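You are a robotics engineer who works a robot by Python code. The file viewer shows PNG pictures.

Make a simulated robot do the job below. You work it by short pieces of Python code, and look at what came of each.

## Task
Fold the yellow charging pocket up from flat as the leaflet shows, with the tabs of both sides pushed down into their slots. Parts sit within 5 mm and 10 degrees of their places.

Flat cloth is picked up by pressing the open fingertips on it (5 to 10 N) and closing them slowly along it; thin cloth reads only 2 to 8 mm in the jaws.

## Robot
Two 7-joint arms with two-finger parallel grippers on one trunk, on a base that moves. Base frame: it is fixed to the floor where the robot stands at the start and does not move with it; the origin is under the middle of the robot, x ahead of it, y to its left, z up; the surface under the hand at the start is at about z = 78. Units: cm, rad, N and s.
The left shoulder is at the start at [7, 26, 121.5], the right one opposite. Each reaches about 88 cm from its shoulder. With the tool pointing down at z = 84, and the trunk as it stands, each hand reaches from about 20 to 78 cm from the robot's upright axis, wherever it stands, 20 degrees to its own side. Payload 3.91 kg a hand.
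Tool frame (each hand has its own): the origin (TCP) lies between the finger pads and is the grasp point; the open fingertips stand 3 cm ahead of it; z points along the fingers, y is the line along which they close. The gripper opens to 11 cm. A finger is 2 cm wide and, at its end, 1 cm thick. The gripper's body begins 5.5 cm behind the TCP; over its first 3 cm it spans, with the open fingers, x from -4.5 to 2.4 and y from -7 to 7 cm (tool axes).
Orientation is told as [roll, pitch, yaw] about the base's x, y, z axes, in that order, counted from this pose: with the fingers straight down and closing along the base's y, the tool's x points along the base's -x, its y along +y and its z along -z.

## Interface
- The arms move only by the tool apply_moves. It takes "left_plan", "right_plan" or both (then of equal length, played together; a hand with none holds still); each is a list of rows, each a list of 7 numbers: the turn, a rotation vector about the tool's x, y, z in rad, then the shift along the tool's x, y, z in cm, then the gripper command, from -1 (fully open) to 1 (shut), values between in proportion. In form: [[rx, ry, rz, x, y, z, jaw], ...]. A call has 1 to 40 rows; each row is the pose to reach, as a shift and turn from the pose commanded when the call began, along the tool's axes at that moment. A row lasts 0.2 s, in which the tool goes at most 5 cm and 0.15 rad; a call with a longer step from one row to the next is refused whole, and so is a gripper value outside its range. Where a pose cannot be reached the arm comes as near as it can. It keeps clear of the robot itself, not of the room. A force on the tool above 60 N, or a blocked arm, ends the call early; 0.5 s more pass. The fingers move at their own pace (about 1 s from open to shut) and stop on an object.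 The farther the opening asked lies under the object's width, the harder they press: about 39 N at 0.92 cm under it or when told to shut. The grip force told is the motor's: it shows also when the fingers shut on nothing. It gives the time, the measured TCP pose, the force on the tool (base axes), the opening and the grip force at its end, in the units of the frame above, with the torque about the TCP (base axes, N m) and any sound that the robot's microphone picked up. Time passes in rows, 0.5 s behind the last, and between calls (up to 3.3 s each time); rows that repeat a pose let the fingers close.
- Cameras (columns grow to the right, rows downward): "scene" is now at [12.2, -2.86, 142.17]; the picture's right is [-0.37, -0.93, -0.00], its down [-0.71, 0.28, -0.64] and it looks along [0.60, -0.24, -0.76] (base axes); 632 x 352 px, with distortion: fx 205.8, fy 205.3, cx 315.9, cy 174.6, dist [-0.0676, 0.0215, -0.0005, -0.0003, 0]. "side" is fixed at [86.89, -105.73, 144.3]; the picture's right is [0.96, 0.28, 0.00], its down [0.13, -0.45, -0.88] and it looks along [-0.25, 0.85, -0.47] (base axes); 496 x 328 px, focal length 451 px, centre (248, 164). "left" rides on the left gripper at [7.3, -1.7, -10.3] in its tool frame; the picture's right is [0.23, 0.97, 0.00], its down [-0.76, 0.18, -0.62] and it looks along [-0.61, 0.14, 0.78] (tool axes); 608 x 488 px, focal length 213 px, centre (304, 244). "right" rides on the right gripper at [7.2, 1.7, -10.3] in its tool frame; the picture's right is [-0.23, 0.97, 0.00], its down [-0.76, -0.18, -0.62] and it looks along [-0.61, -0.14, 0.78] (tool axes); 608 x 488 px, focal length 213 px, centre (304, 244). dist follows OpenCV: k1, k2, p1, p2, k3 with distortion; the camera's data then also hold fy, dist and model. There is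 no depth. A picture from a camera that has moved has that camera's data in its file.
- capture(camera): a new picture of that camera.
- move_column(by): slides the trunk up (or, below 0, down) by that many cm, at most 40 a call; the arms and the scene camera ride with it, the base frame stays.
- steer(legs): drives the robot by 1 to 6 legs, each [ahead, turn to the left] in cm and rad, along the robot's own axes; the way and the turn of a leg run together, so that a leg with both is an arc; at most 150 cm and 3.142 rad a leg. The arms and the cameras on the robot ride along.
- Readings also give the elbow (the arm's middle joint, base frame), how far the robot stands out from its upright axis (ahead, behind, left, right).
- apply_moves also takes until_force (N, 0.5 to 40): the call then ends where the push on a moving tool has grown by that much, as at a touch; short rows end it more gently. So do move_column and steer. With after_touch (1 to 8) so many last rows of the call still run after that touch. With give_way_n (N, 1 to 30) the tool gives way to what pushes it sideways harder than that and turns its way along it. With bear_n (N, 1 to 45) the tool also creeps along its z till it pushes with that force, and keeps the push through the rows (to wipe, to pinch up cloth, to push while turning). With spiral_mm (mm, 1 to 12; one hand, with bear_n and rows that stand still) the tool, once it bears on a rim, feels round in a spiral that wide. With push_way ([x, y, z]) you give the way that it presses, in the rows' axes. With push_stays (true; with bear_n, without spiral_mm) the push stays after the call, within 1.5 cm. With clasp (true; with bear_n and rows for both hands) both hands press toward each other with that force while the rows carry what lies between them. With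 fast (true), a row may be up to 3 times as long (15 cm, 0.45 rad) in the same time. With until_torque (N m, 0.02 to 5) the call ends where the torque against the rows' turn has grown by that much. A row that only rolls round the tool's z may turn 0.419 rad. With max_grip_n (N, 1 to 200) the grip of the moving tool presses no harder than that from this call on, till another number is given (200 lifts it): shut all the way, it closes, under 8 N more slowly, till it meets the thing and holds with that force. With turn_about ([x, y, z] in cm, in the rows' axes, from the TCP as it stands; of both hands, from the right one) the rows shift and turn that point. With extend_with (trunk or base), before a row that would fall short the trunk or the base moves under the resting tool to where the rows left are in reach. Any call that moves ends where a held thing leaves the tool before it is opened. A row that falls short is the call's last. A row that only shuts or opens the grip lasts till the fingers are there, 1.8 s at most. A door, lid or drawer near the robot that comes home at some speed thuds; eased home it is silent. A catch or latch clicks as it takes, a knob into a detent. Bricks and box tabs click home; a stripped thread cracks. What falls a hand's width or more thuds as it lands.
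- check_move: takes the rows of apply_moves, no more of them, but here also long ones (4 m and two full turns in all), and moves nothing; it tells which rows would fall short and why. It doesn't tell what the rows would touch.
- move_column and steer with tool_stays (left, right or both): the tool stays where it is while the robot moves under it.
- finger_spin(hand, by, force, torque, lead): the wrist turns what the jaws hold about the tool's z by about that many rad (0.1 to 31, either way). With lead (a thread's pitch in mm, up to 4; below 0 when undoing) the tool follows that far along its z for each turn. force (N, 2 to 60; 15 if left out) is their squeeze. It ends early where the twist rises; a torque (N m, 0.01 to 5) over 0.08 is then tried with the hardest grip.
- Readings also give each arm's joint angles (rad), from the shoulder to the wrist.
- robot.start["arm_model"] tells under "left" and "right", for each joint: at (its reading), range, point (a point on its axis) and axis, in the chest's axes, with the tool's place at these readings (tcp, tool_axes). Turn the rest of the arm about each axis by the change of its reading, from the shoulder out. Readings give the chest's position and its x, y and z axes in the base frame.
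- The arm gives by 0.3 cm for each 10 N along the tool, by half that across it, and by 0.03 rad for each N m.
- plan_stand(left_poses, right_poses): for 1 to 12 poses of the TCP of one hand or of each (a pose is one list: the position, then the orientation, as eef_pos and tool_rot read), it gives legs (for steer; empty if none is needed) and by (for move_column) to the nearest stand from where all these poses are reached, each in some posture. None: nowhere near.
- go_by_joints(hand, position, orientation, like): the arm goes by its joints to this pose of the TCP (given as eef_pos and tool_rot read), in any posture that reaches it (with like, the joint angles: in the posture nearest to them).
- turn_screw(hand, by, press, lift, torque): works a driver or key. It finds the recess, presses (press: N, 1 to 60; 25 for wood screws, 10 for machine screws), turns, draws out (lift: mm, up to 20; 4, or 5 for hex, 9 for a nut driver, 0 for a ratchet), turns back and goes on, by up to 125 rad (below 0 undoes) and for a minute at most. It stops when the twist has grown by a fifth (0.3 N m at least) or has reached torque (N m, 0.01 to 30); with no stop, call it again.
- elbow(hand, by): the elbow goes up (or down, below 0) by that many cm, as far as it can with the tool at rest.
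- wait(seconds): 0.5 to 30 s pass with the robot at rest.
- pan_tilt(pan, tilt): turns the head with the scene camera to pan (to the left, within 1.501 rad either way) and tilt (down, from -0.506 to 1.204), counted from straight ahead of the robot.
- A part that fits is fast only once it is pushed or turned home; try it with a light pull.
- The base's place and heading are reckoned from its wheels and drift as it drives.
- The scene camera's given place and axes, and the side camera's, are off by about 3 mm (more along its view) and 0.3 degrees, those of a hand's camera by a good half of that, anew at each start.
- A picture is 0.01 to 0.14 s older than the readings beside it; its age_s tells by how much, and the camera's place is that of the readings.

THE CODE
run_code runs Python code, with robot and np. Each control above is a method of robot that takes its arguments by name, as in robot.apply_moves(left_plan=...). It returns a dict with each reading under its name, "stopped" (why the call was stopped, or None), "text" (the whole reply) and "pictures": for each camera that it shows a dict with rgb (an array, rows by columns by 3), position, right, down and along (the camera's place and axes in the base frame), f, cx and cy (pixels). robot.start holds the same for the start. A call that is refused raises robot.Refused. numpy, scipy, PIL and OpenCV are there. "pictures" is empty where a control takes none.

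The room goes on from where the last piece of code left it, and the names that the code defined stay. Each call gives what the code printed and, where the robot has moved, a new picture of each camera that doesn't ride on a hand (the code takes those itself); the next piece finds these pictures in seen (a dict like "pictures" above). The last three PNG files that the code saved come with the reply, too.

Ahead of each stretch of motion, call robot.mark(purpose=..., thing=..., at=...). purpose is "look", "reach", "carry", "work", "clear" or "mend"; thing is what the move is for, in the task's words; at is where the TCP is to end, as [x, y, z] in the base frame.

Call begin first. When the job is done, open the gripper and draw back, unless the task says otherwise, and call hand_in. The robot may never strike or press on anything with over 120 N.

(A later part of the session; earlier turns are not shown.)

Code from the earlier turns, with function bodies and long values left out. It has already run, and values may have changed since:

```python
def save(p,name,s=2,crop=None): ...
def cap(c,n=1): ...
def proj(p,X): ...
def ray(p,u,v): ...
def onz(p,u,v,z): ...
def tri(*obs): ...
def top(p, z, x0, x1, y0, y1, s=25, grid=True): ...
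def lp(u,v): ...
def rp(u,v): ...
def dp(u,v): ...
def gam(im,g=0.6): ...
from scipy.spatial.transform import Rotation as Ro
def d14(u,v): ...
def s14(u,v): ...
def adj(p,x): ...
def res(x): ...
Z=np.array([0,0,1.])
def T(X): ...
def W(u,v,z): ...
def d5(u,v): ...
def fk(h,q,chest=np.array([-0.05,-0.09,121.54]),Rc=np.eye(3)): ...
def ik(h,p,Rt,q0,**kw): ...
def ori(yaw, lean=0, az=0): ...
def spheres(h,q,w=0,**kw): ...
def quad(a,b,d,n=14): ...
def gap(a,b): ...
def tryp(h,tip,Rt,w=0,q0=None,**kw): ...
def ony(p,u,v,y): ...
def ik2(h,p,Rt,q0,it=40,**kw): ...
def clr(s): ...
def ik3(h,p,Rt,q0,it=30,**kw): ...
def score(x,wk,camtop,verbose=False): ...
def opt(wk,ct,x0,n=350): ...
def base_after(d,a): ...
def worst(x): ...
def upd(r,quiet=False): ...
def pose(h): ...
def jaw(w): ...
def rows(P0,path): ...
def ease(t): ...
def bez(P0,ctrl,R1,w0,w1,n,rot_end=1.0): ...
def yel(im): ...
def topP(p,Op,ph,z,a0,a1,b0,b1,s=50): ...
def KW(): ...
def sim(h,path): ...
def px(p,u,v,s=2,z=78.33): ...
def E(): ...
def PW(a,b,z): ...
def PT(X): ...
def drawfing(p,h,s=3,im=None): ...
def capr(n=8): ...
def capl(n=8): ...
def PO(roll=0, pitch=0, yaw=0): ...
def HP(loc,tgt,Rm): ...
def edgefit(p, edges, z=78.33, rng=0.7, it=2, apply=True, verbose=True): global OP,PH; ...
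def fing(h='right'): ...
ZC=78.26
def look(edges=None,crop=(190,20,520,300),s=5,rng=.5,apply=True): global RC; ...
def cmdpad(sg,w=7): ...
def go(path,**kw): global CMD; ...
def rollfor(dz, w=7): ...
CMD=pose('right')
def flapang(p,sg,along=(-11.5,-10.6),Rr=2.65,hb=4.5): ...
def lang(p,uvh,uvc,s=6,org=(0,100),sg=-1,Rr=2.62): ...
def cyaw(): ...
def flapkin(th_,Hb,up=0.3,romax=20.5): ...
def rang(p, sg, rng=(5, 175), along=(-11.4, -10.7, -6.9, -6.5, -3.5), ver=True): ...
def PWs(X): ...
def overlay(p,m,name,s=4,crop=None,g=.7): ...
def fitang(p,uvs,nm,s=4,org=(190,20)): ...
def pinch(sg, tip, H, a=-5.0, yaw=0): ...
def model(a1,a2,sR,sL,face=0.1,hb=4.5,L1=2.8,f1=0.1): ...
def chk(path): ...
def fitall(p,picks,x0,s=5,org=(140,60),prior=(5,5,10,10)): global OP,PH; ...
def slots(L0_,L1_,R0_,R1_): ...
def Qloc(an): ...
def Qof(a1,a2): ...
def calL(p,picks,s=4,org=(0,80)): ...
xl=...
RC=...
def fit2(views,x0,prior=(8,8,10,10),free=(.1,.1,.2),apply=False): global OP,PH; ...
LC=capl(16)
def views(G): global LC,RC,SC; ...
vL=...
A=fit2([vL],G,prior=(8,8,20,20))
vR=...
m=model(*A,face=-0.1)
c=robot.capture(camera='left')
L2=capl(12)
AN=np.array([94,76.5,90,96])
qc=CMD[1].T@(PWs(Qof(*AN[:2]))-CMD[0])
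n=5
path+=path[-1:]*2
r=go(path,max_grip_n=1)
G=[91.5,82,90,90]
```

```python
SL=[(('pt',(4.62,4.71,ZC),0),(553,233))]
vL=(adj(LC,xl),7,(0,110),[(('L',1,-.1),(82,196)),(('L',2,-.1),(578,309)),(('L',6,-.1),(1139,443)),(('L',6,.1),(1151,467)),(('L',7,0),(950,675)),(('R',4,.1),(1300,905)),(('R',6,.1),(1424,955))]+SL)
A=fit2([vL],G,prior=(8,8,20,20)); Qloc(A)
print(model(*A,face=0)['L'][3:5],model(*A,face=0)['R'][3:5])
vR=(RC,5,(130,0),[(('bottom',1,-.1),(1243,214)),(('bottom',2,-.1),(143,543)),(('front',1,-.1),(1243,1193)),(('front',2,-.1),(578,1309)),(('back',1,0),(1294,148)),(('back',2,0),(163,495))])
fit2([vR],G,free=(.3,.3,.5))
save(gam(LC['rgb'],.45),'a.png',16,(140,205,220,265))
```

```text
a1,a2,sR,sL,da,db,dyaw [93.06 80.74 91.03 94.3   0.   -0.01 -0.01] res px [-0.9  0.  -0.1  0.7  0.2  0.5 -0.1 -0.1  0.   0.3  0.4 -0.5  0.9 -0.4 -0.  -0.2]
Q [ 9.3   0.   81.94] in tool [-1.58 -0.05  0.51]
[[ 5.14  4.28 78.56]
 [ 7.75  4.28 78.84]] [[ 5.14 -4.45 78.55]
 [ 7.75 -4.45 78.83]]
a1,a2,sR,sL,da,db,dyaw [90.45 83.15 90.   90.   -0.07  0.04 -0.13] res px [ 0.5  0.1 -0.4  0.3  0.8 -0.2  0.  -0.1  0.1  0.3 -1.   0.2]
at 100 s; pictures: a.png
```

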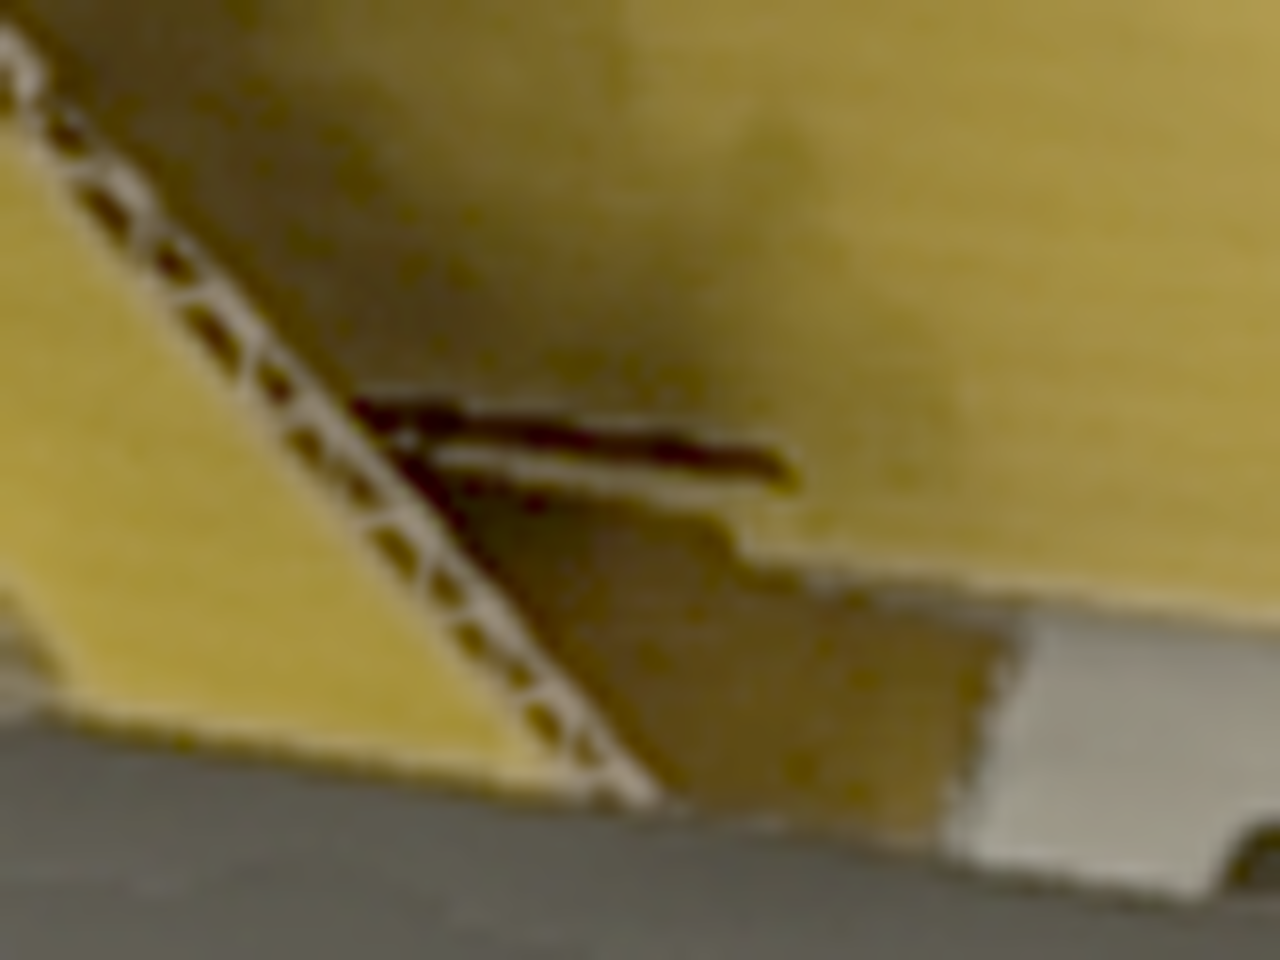

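```python
e1,e2=E(); path=[]
for t in(.3,.7,1,1,1):
    path.append((CMD[0]+t*(.1*e2-.12*Z),Ro.from_rotvec(e1*np.radians(.25*t)).as_matrix()@CMD[1],8.75))
robot.mark(purpose='work',thing='front of the yellow charging pocket (tabs to their slots)',at=[float(x) for x in path[-1][0]])
r=go(path); G=[92.7,82,90,90]; views(G)
```

```text
t 100.6 stopped None {'left_mean force': [-0.55, -0.43, 21.02], 'left_still pressing with': 20, 'right_mean force': [3.23, -1.22, 1.67]} LF [-0.5, -0.3, 20.5] [0.0, -0.03, -0.17] w 9.15 4.3
 pads R [ 8.17 -4.59 79.08] L [ 8.16  4.56 79.07] roll,pitch,yaw [ 0.06 -8.65  0.06] F [ 1.84 -2.14  1.  ] M [-0.    0.04  0.03]
at 101 s; pictures: scene, side, r.png, l.png, s.png
```

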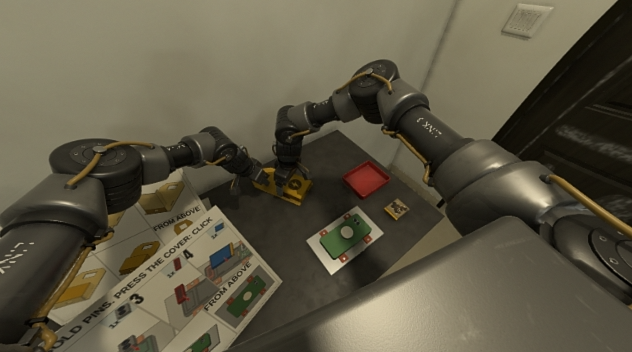

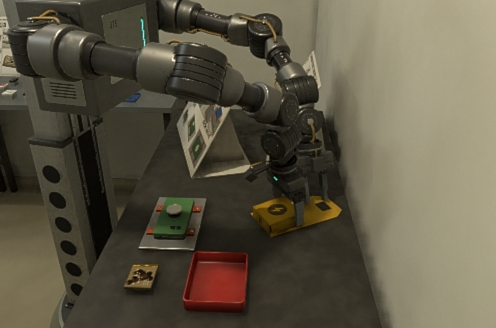

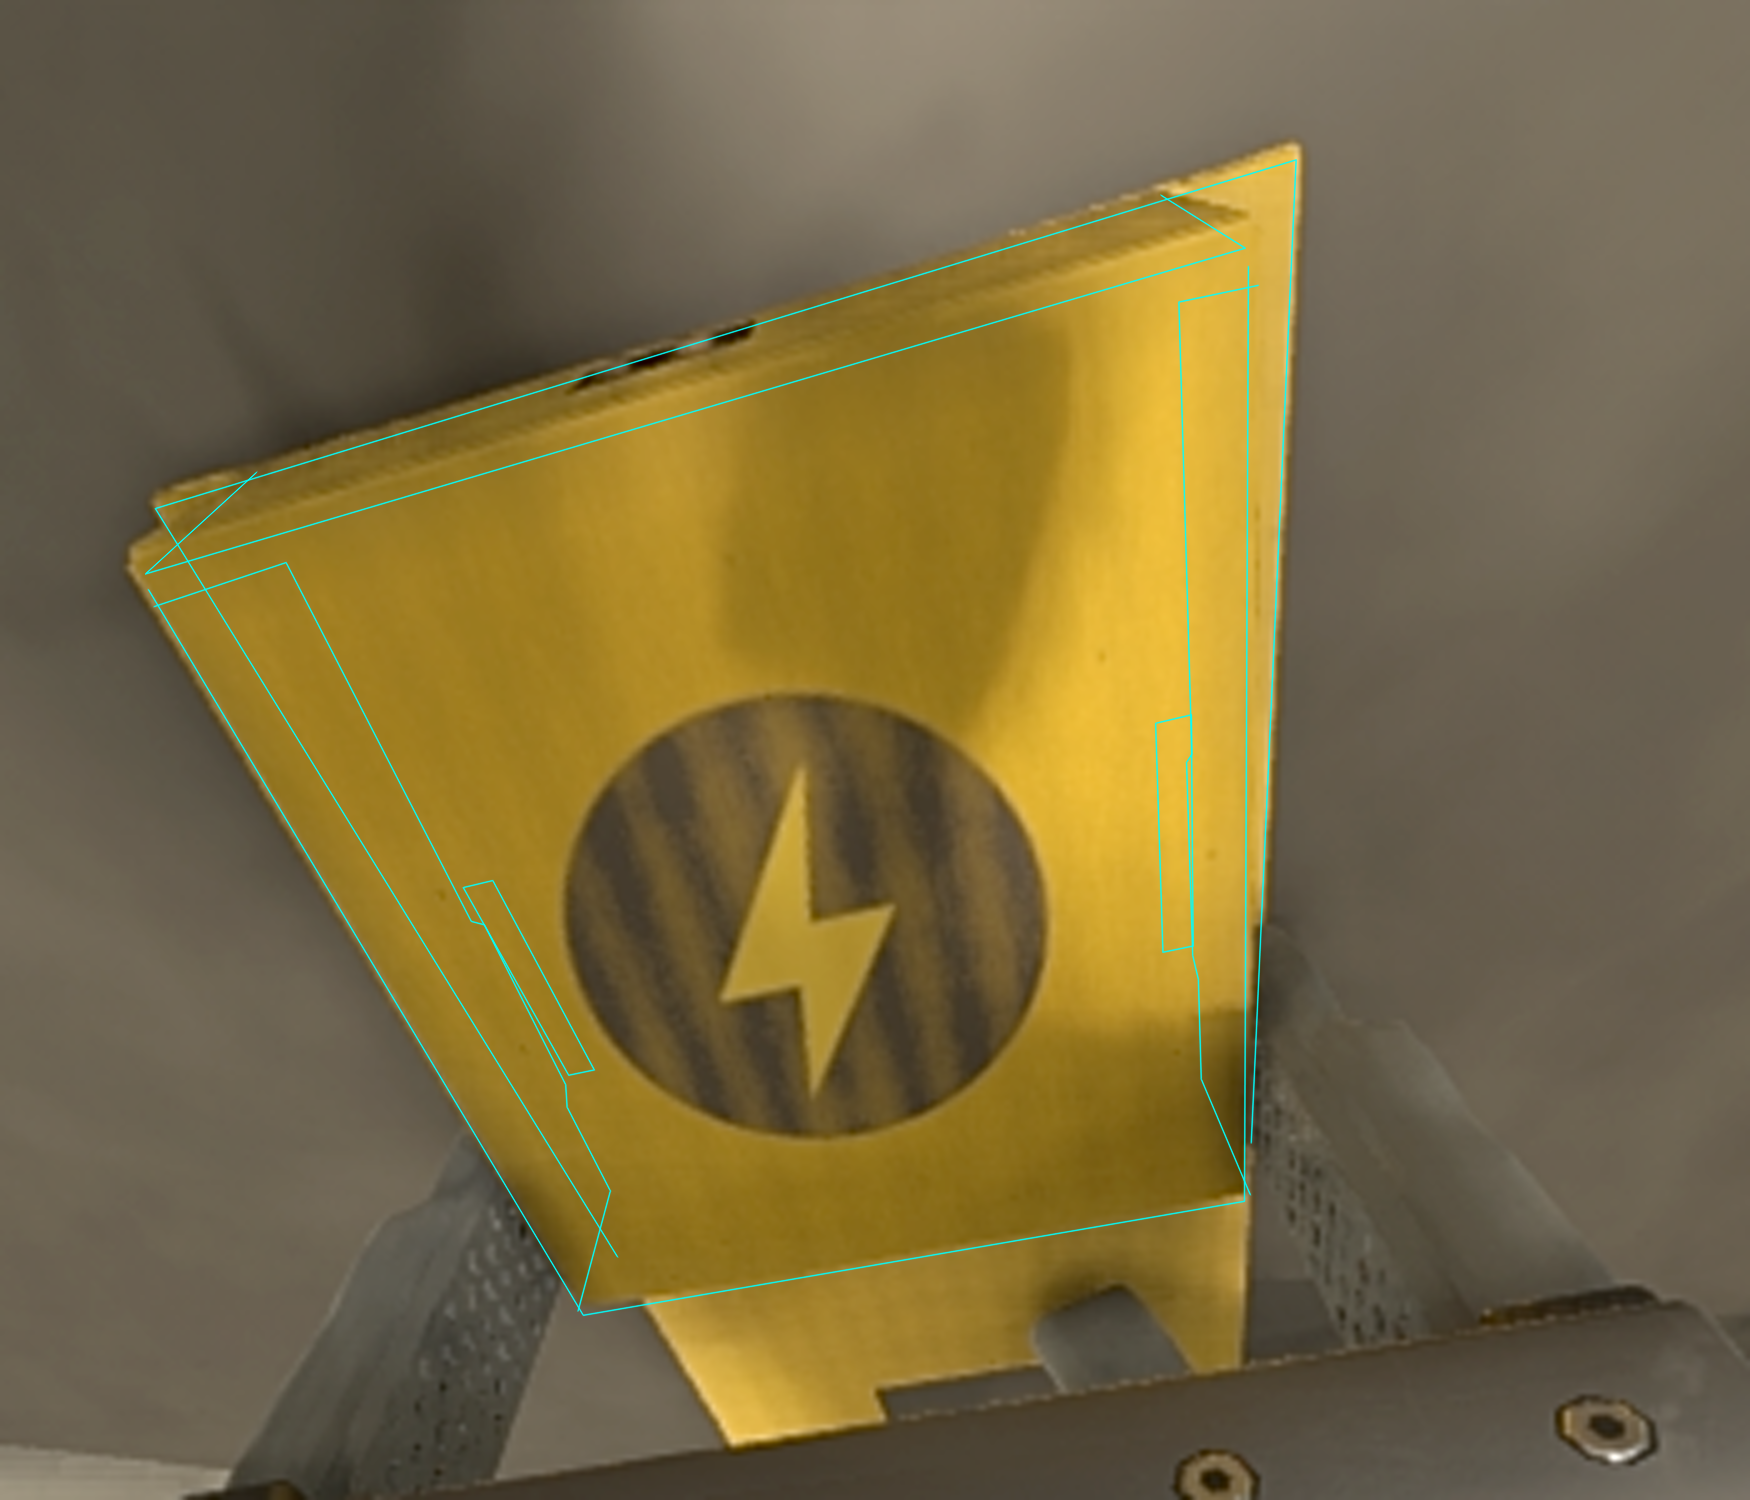

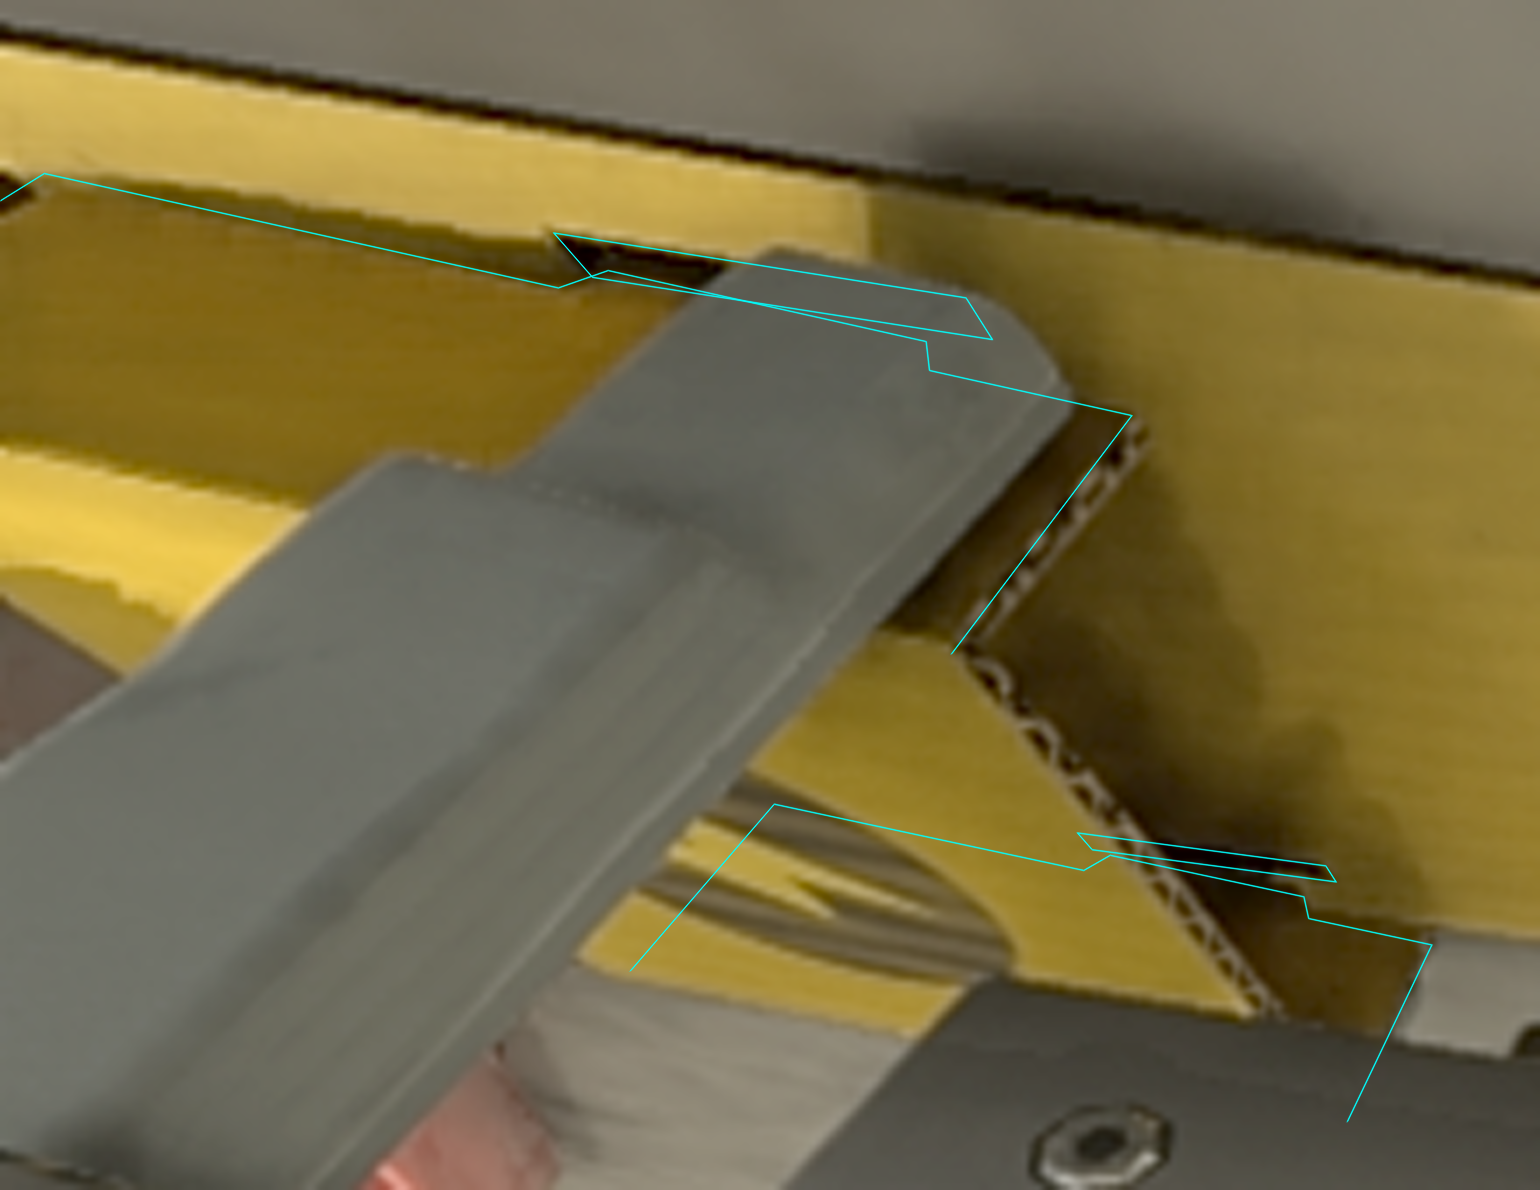

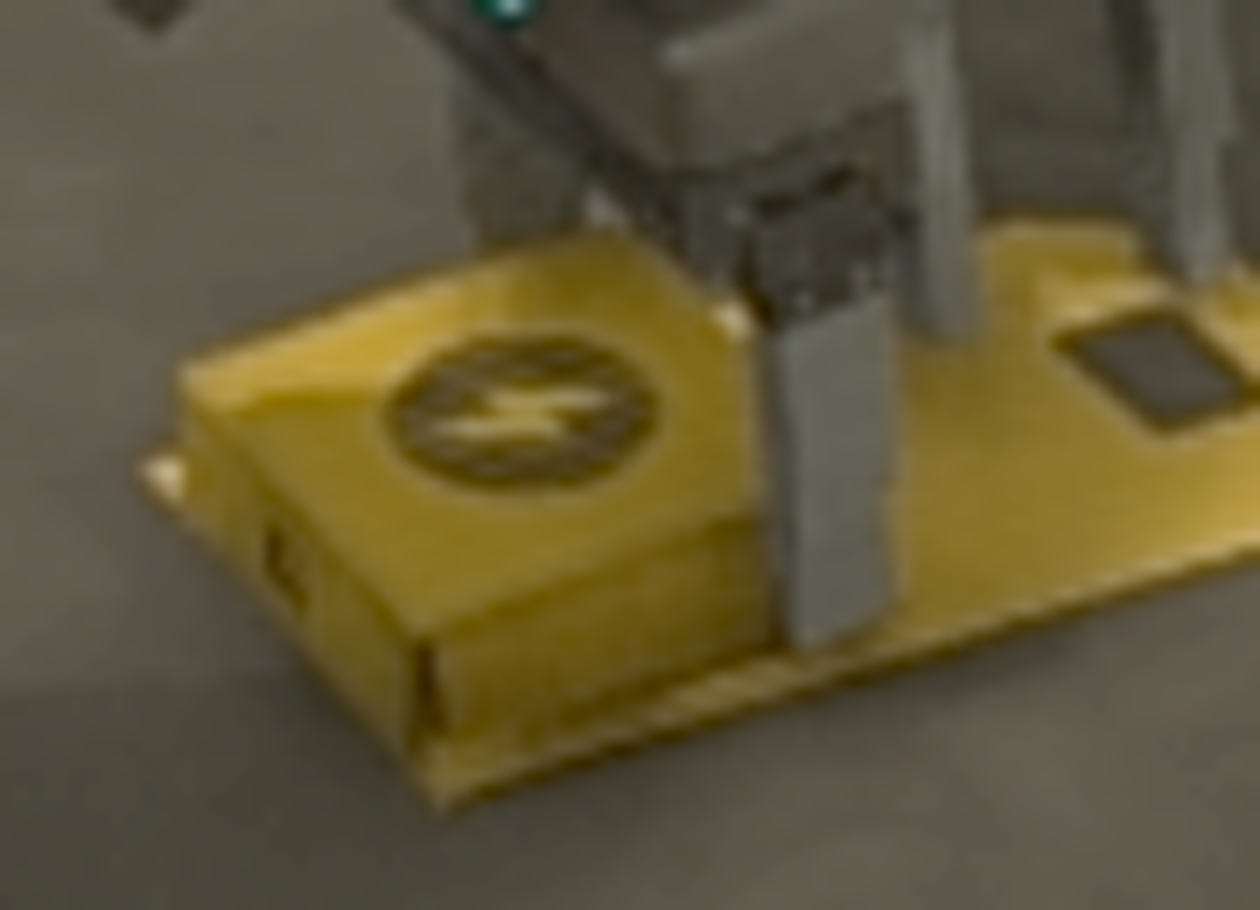

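```python
F2=PW(0.2,0,80.96); path=[]
for t in(.25,.5,.75,1,1):
    Rr=Ro.from_rotvec(e2*np.radians(4.2*t)).as_matrix()
    path.append((F2+Rr@(CMD[0]-F2),Rr@CMD[1],8.75))
if chk(path):
    robot.mark(purpose='work',thing='tabs of both sides (push down into their slots)',at=[float(x) for x in path[-1][0]])
    r=go(path,until_force=3.5); G=[92.7,86.2,90,90]; views(G)
```

```text
err 0.00 clr [18.9  11.73] gap [1.66 1.5  1.35 1.2  1.2 ] low 86.1
every row is in reach
t 102.4 stopped stopped in row 5 (right hand): the force on the tool changed by as much as was asked; the commanded pose now lies on the row's line, as far along as the tool got {'left_still pressing with': 20, 'heard': 'click, click', 'stopped in row 5 (right hand)': "the force on the tool changed by as much as was asked; the commanded pose now lies on the row's line, as far along as the tool got"} LF [-1.1, -0.7, 22.0] [-0.03, -0.02, -0.13] w 9.16 3.6
 pads R [ 8.15 -4.42 78.62] L [ 8.13  4.74 78.63] roll,pitch,yaw [-0.06 -4.81  0.12] F [ 2.81 -1.68 -0.4 ] M [-0.03 -0.06  0.06]
at 102 s; pictures: scene, side, r.png, l.png, s.png
```

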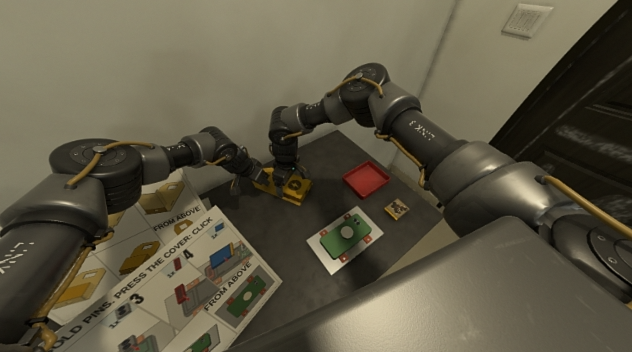

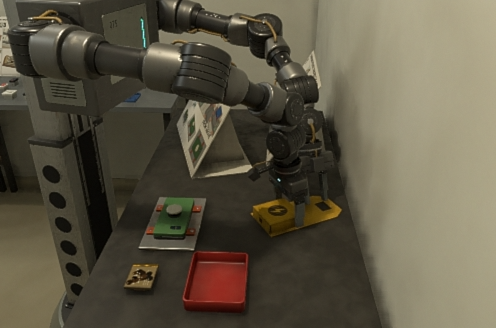

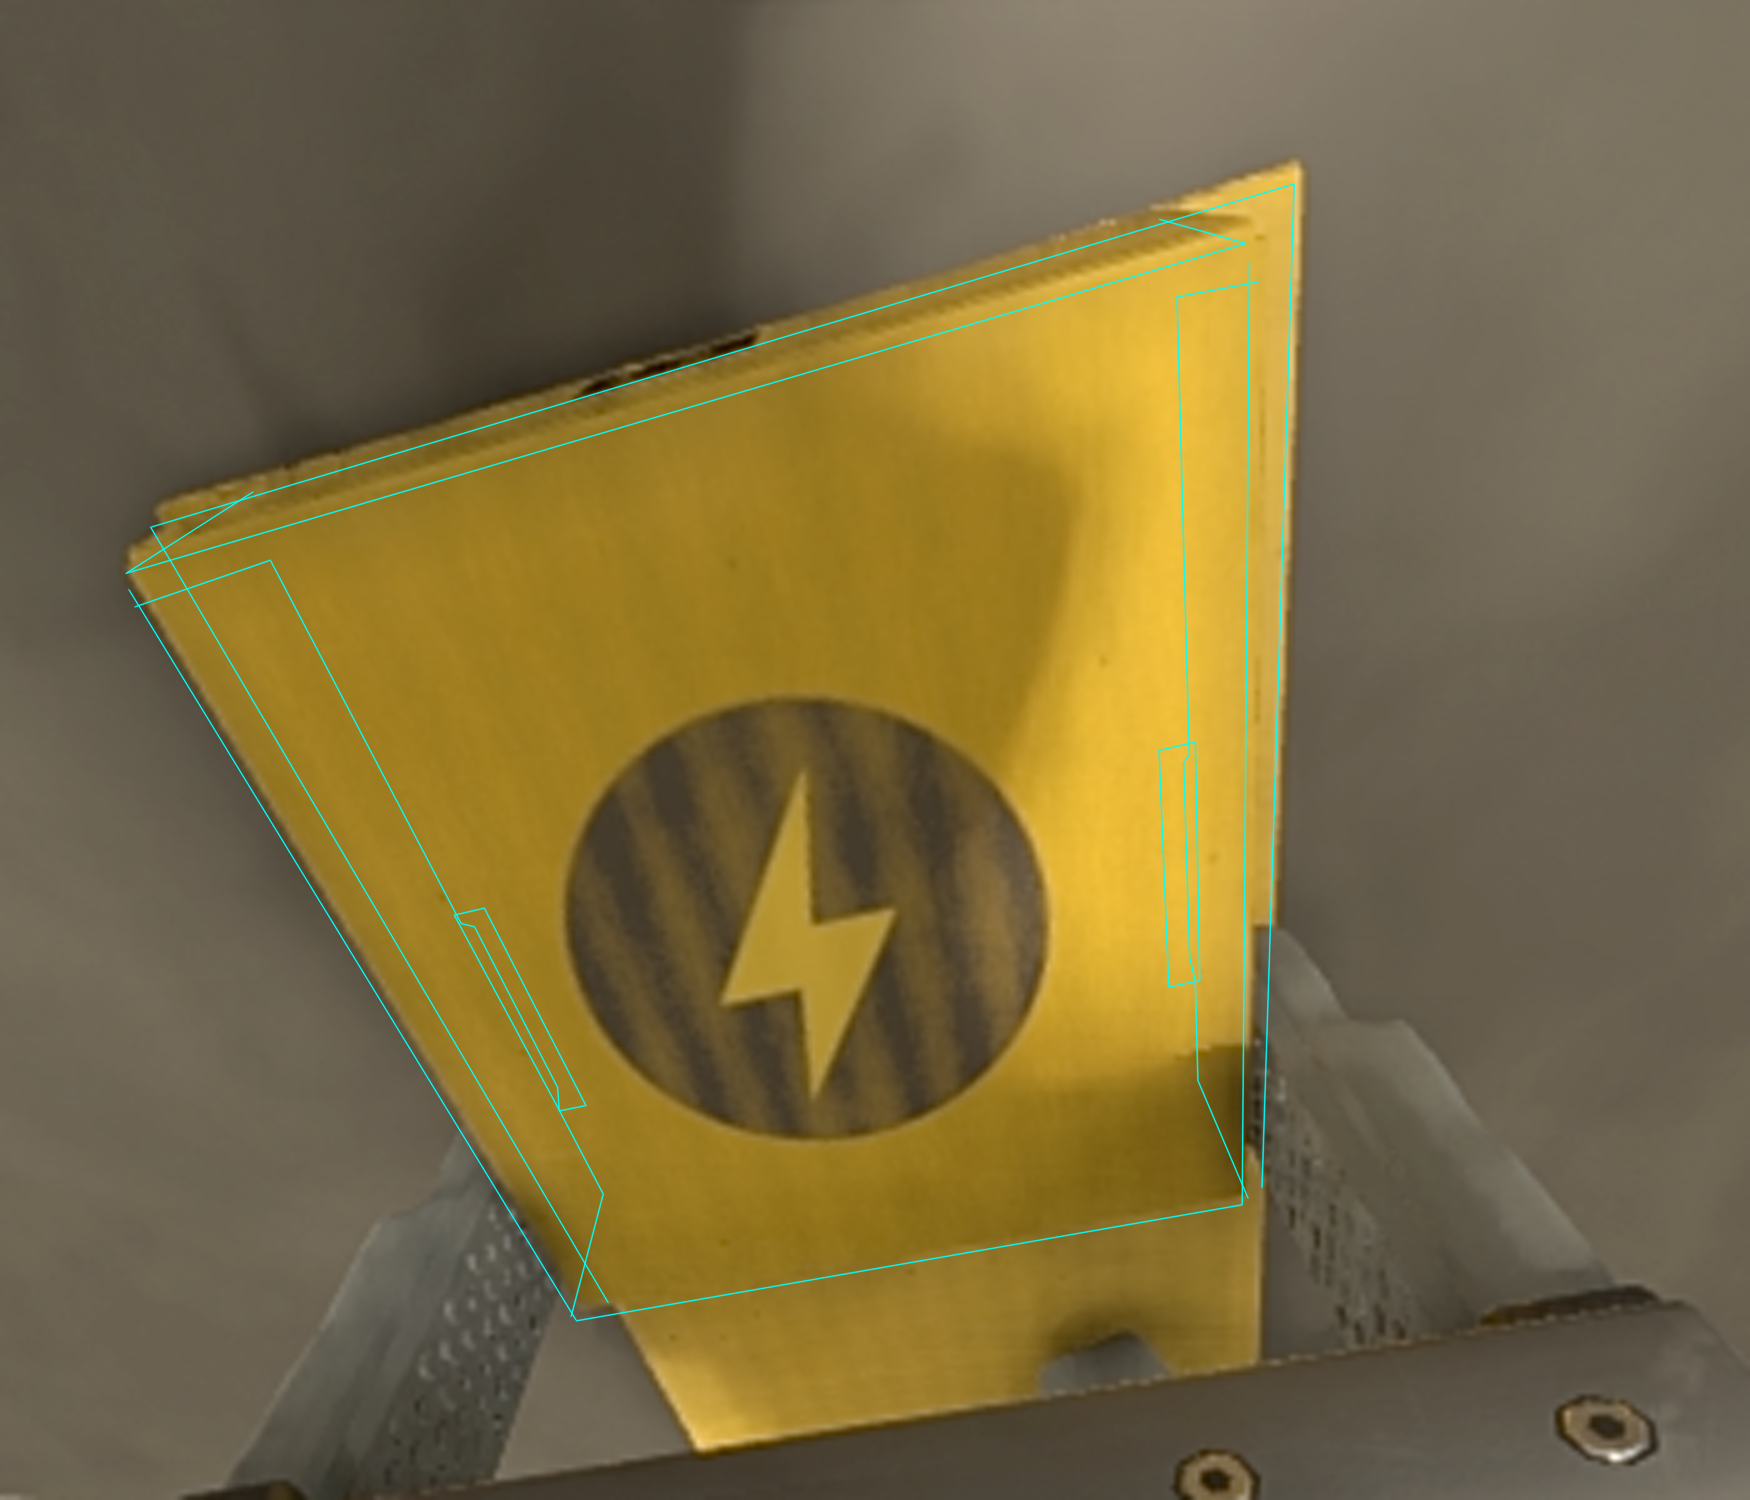

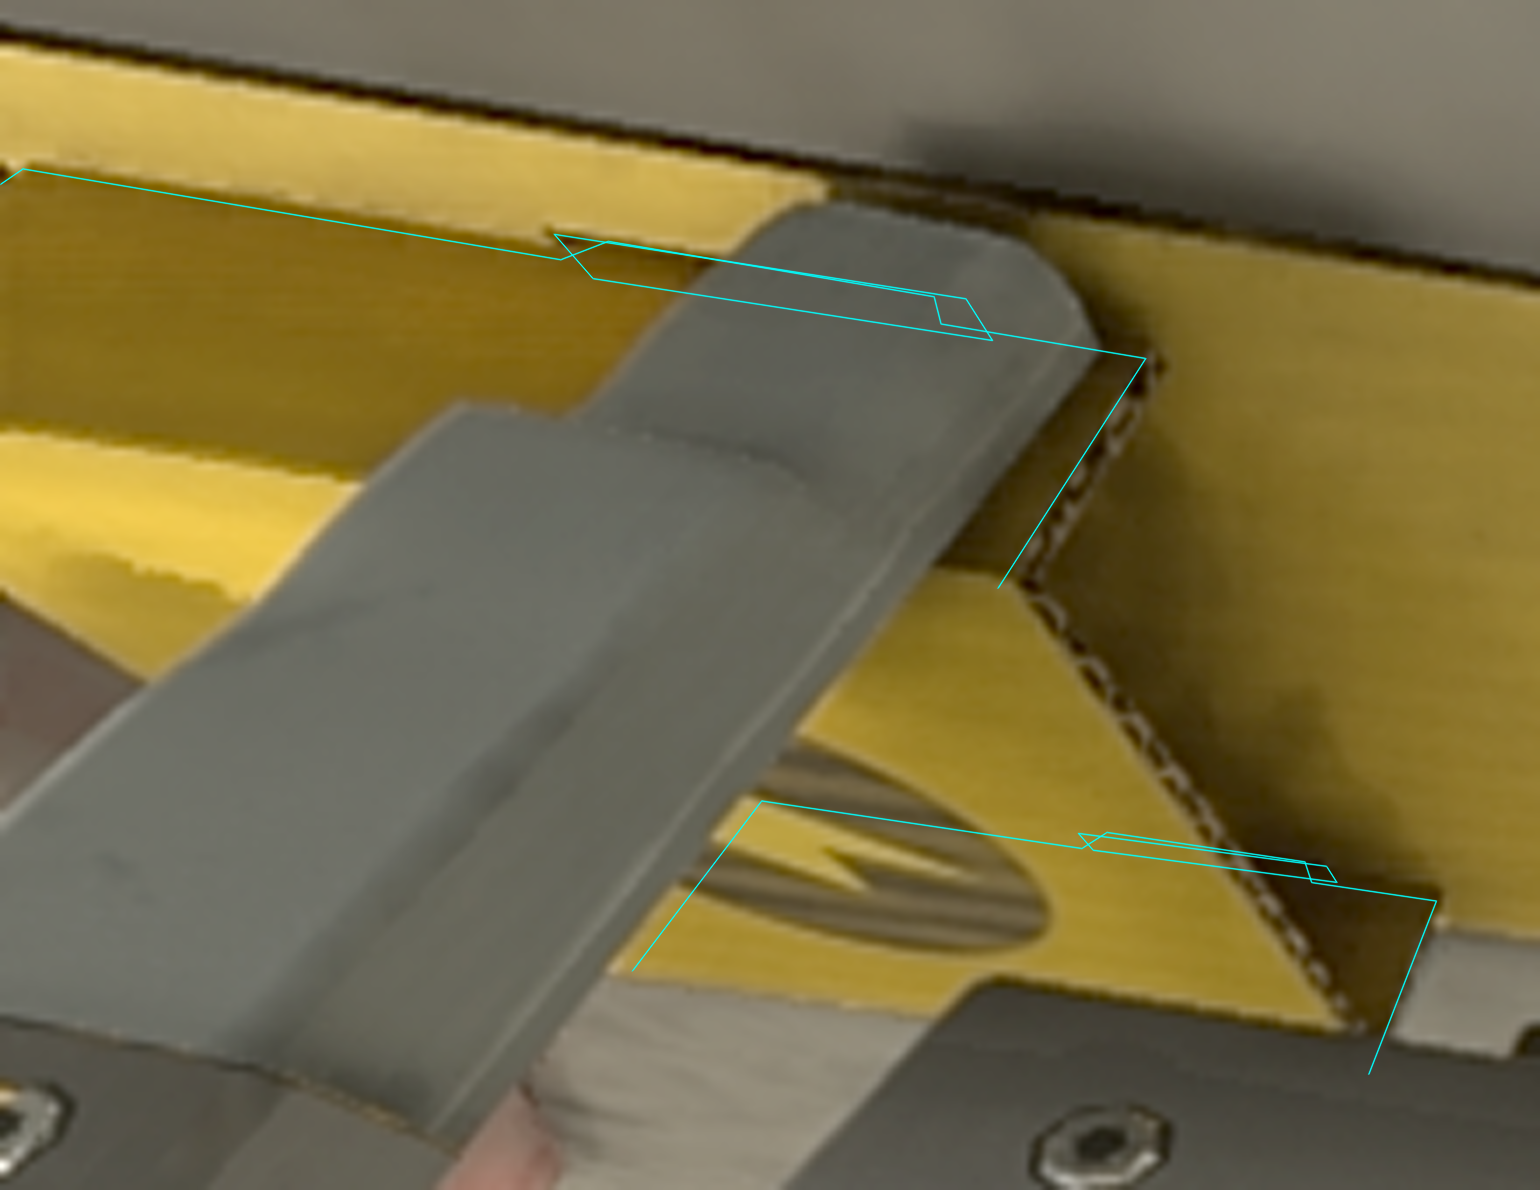

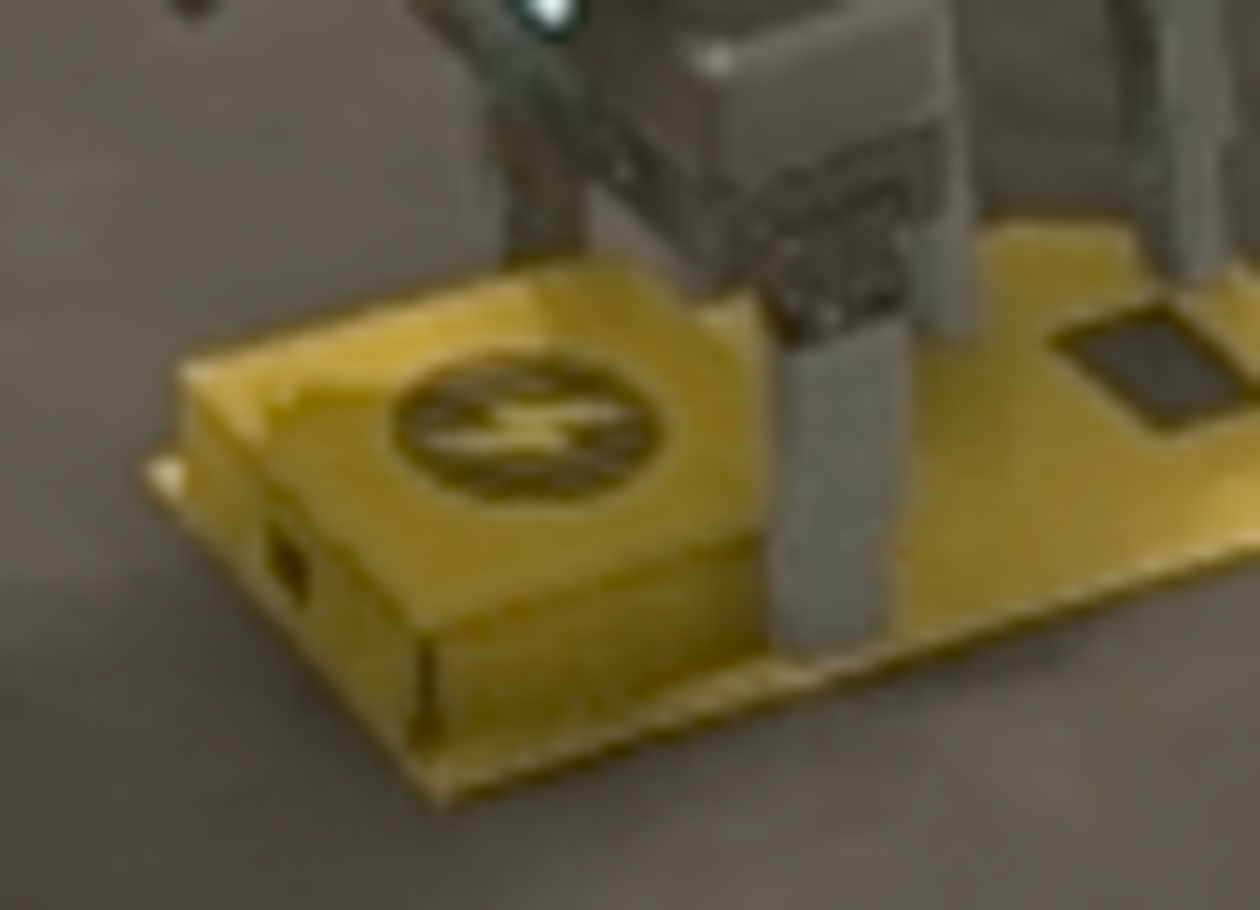

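```python
P0=(CMD[0].copy(),CMD[1].copy())
robot.mark(purpose='work',thing='tabs of both sides (press home, then a light pull)',at=[float(x) for x in P0[0]])
r=go([(P0[0]-d*Z,P0[1],8.75) for d in(.07,.14,.2)],until_force=6); fing()
r=go([(P0[0]+d*Z,P0[1],8.75) for d in(-.05,.05,.1,.1,.1)]); G=[92,88,90,90]; views(G)
```

```text
t 103.3 stopped None {'left_still pressing with': 20} LF [-0.9, -0.6, 21.1] [-0.04, -0.04, -0.17] w 9.15 3.7
 pads R [ 8.03 -4.43 78.5 ] L [ 7.97  4.72 78.52] roll,pitch,yaw [-0.11 -4.81  0.35] F [ 2.51 -1.12  1.9 ] M [-0.01 -0.    0.03]
t 104.4 stopped None {'left_mean force': [-1.5, -0.3, 19.46], 'left_still pressing with': 20, 'right_mean force': [2.51, 0.74, -0.38]} LF [-1.7, -0.4, 19.5] [0.01, -0.03, -0.18] w 9.14 3.8
 pads R [ 8.11 -4.22 78.61] L [ 8.09  4.92 78.62] roll,pitch,yaw [-0.06 -4.81  0.18] F [ 3.22 -1.24  0.1 ] M [-0.07 -0.04  0.05]
at 104 s; pictures: scene, side, r.png, l.png, s.png
```

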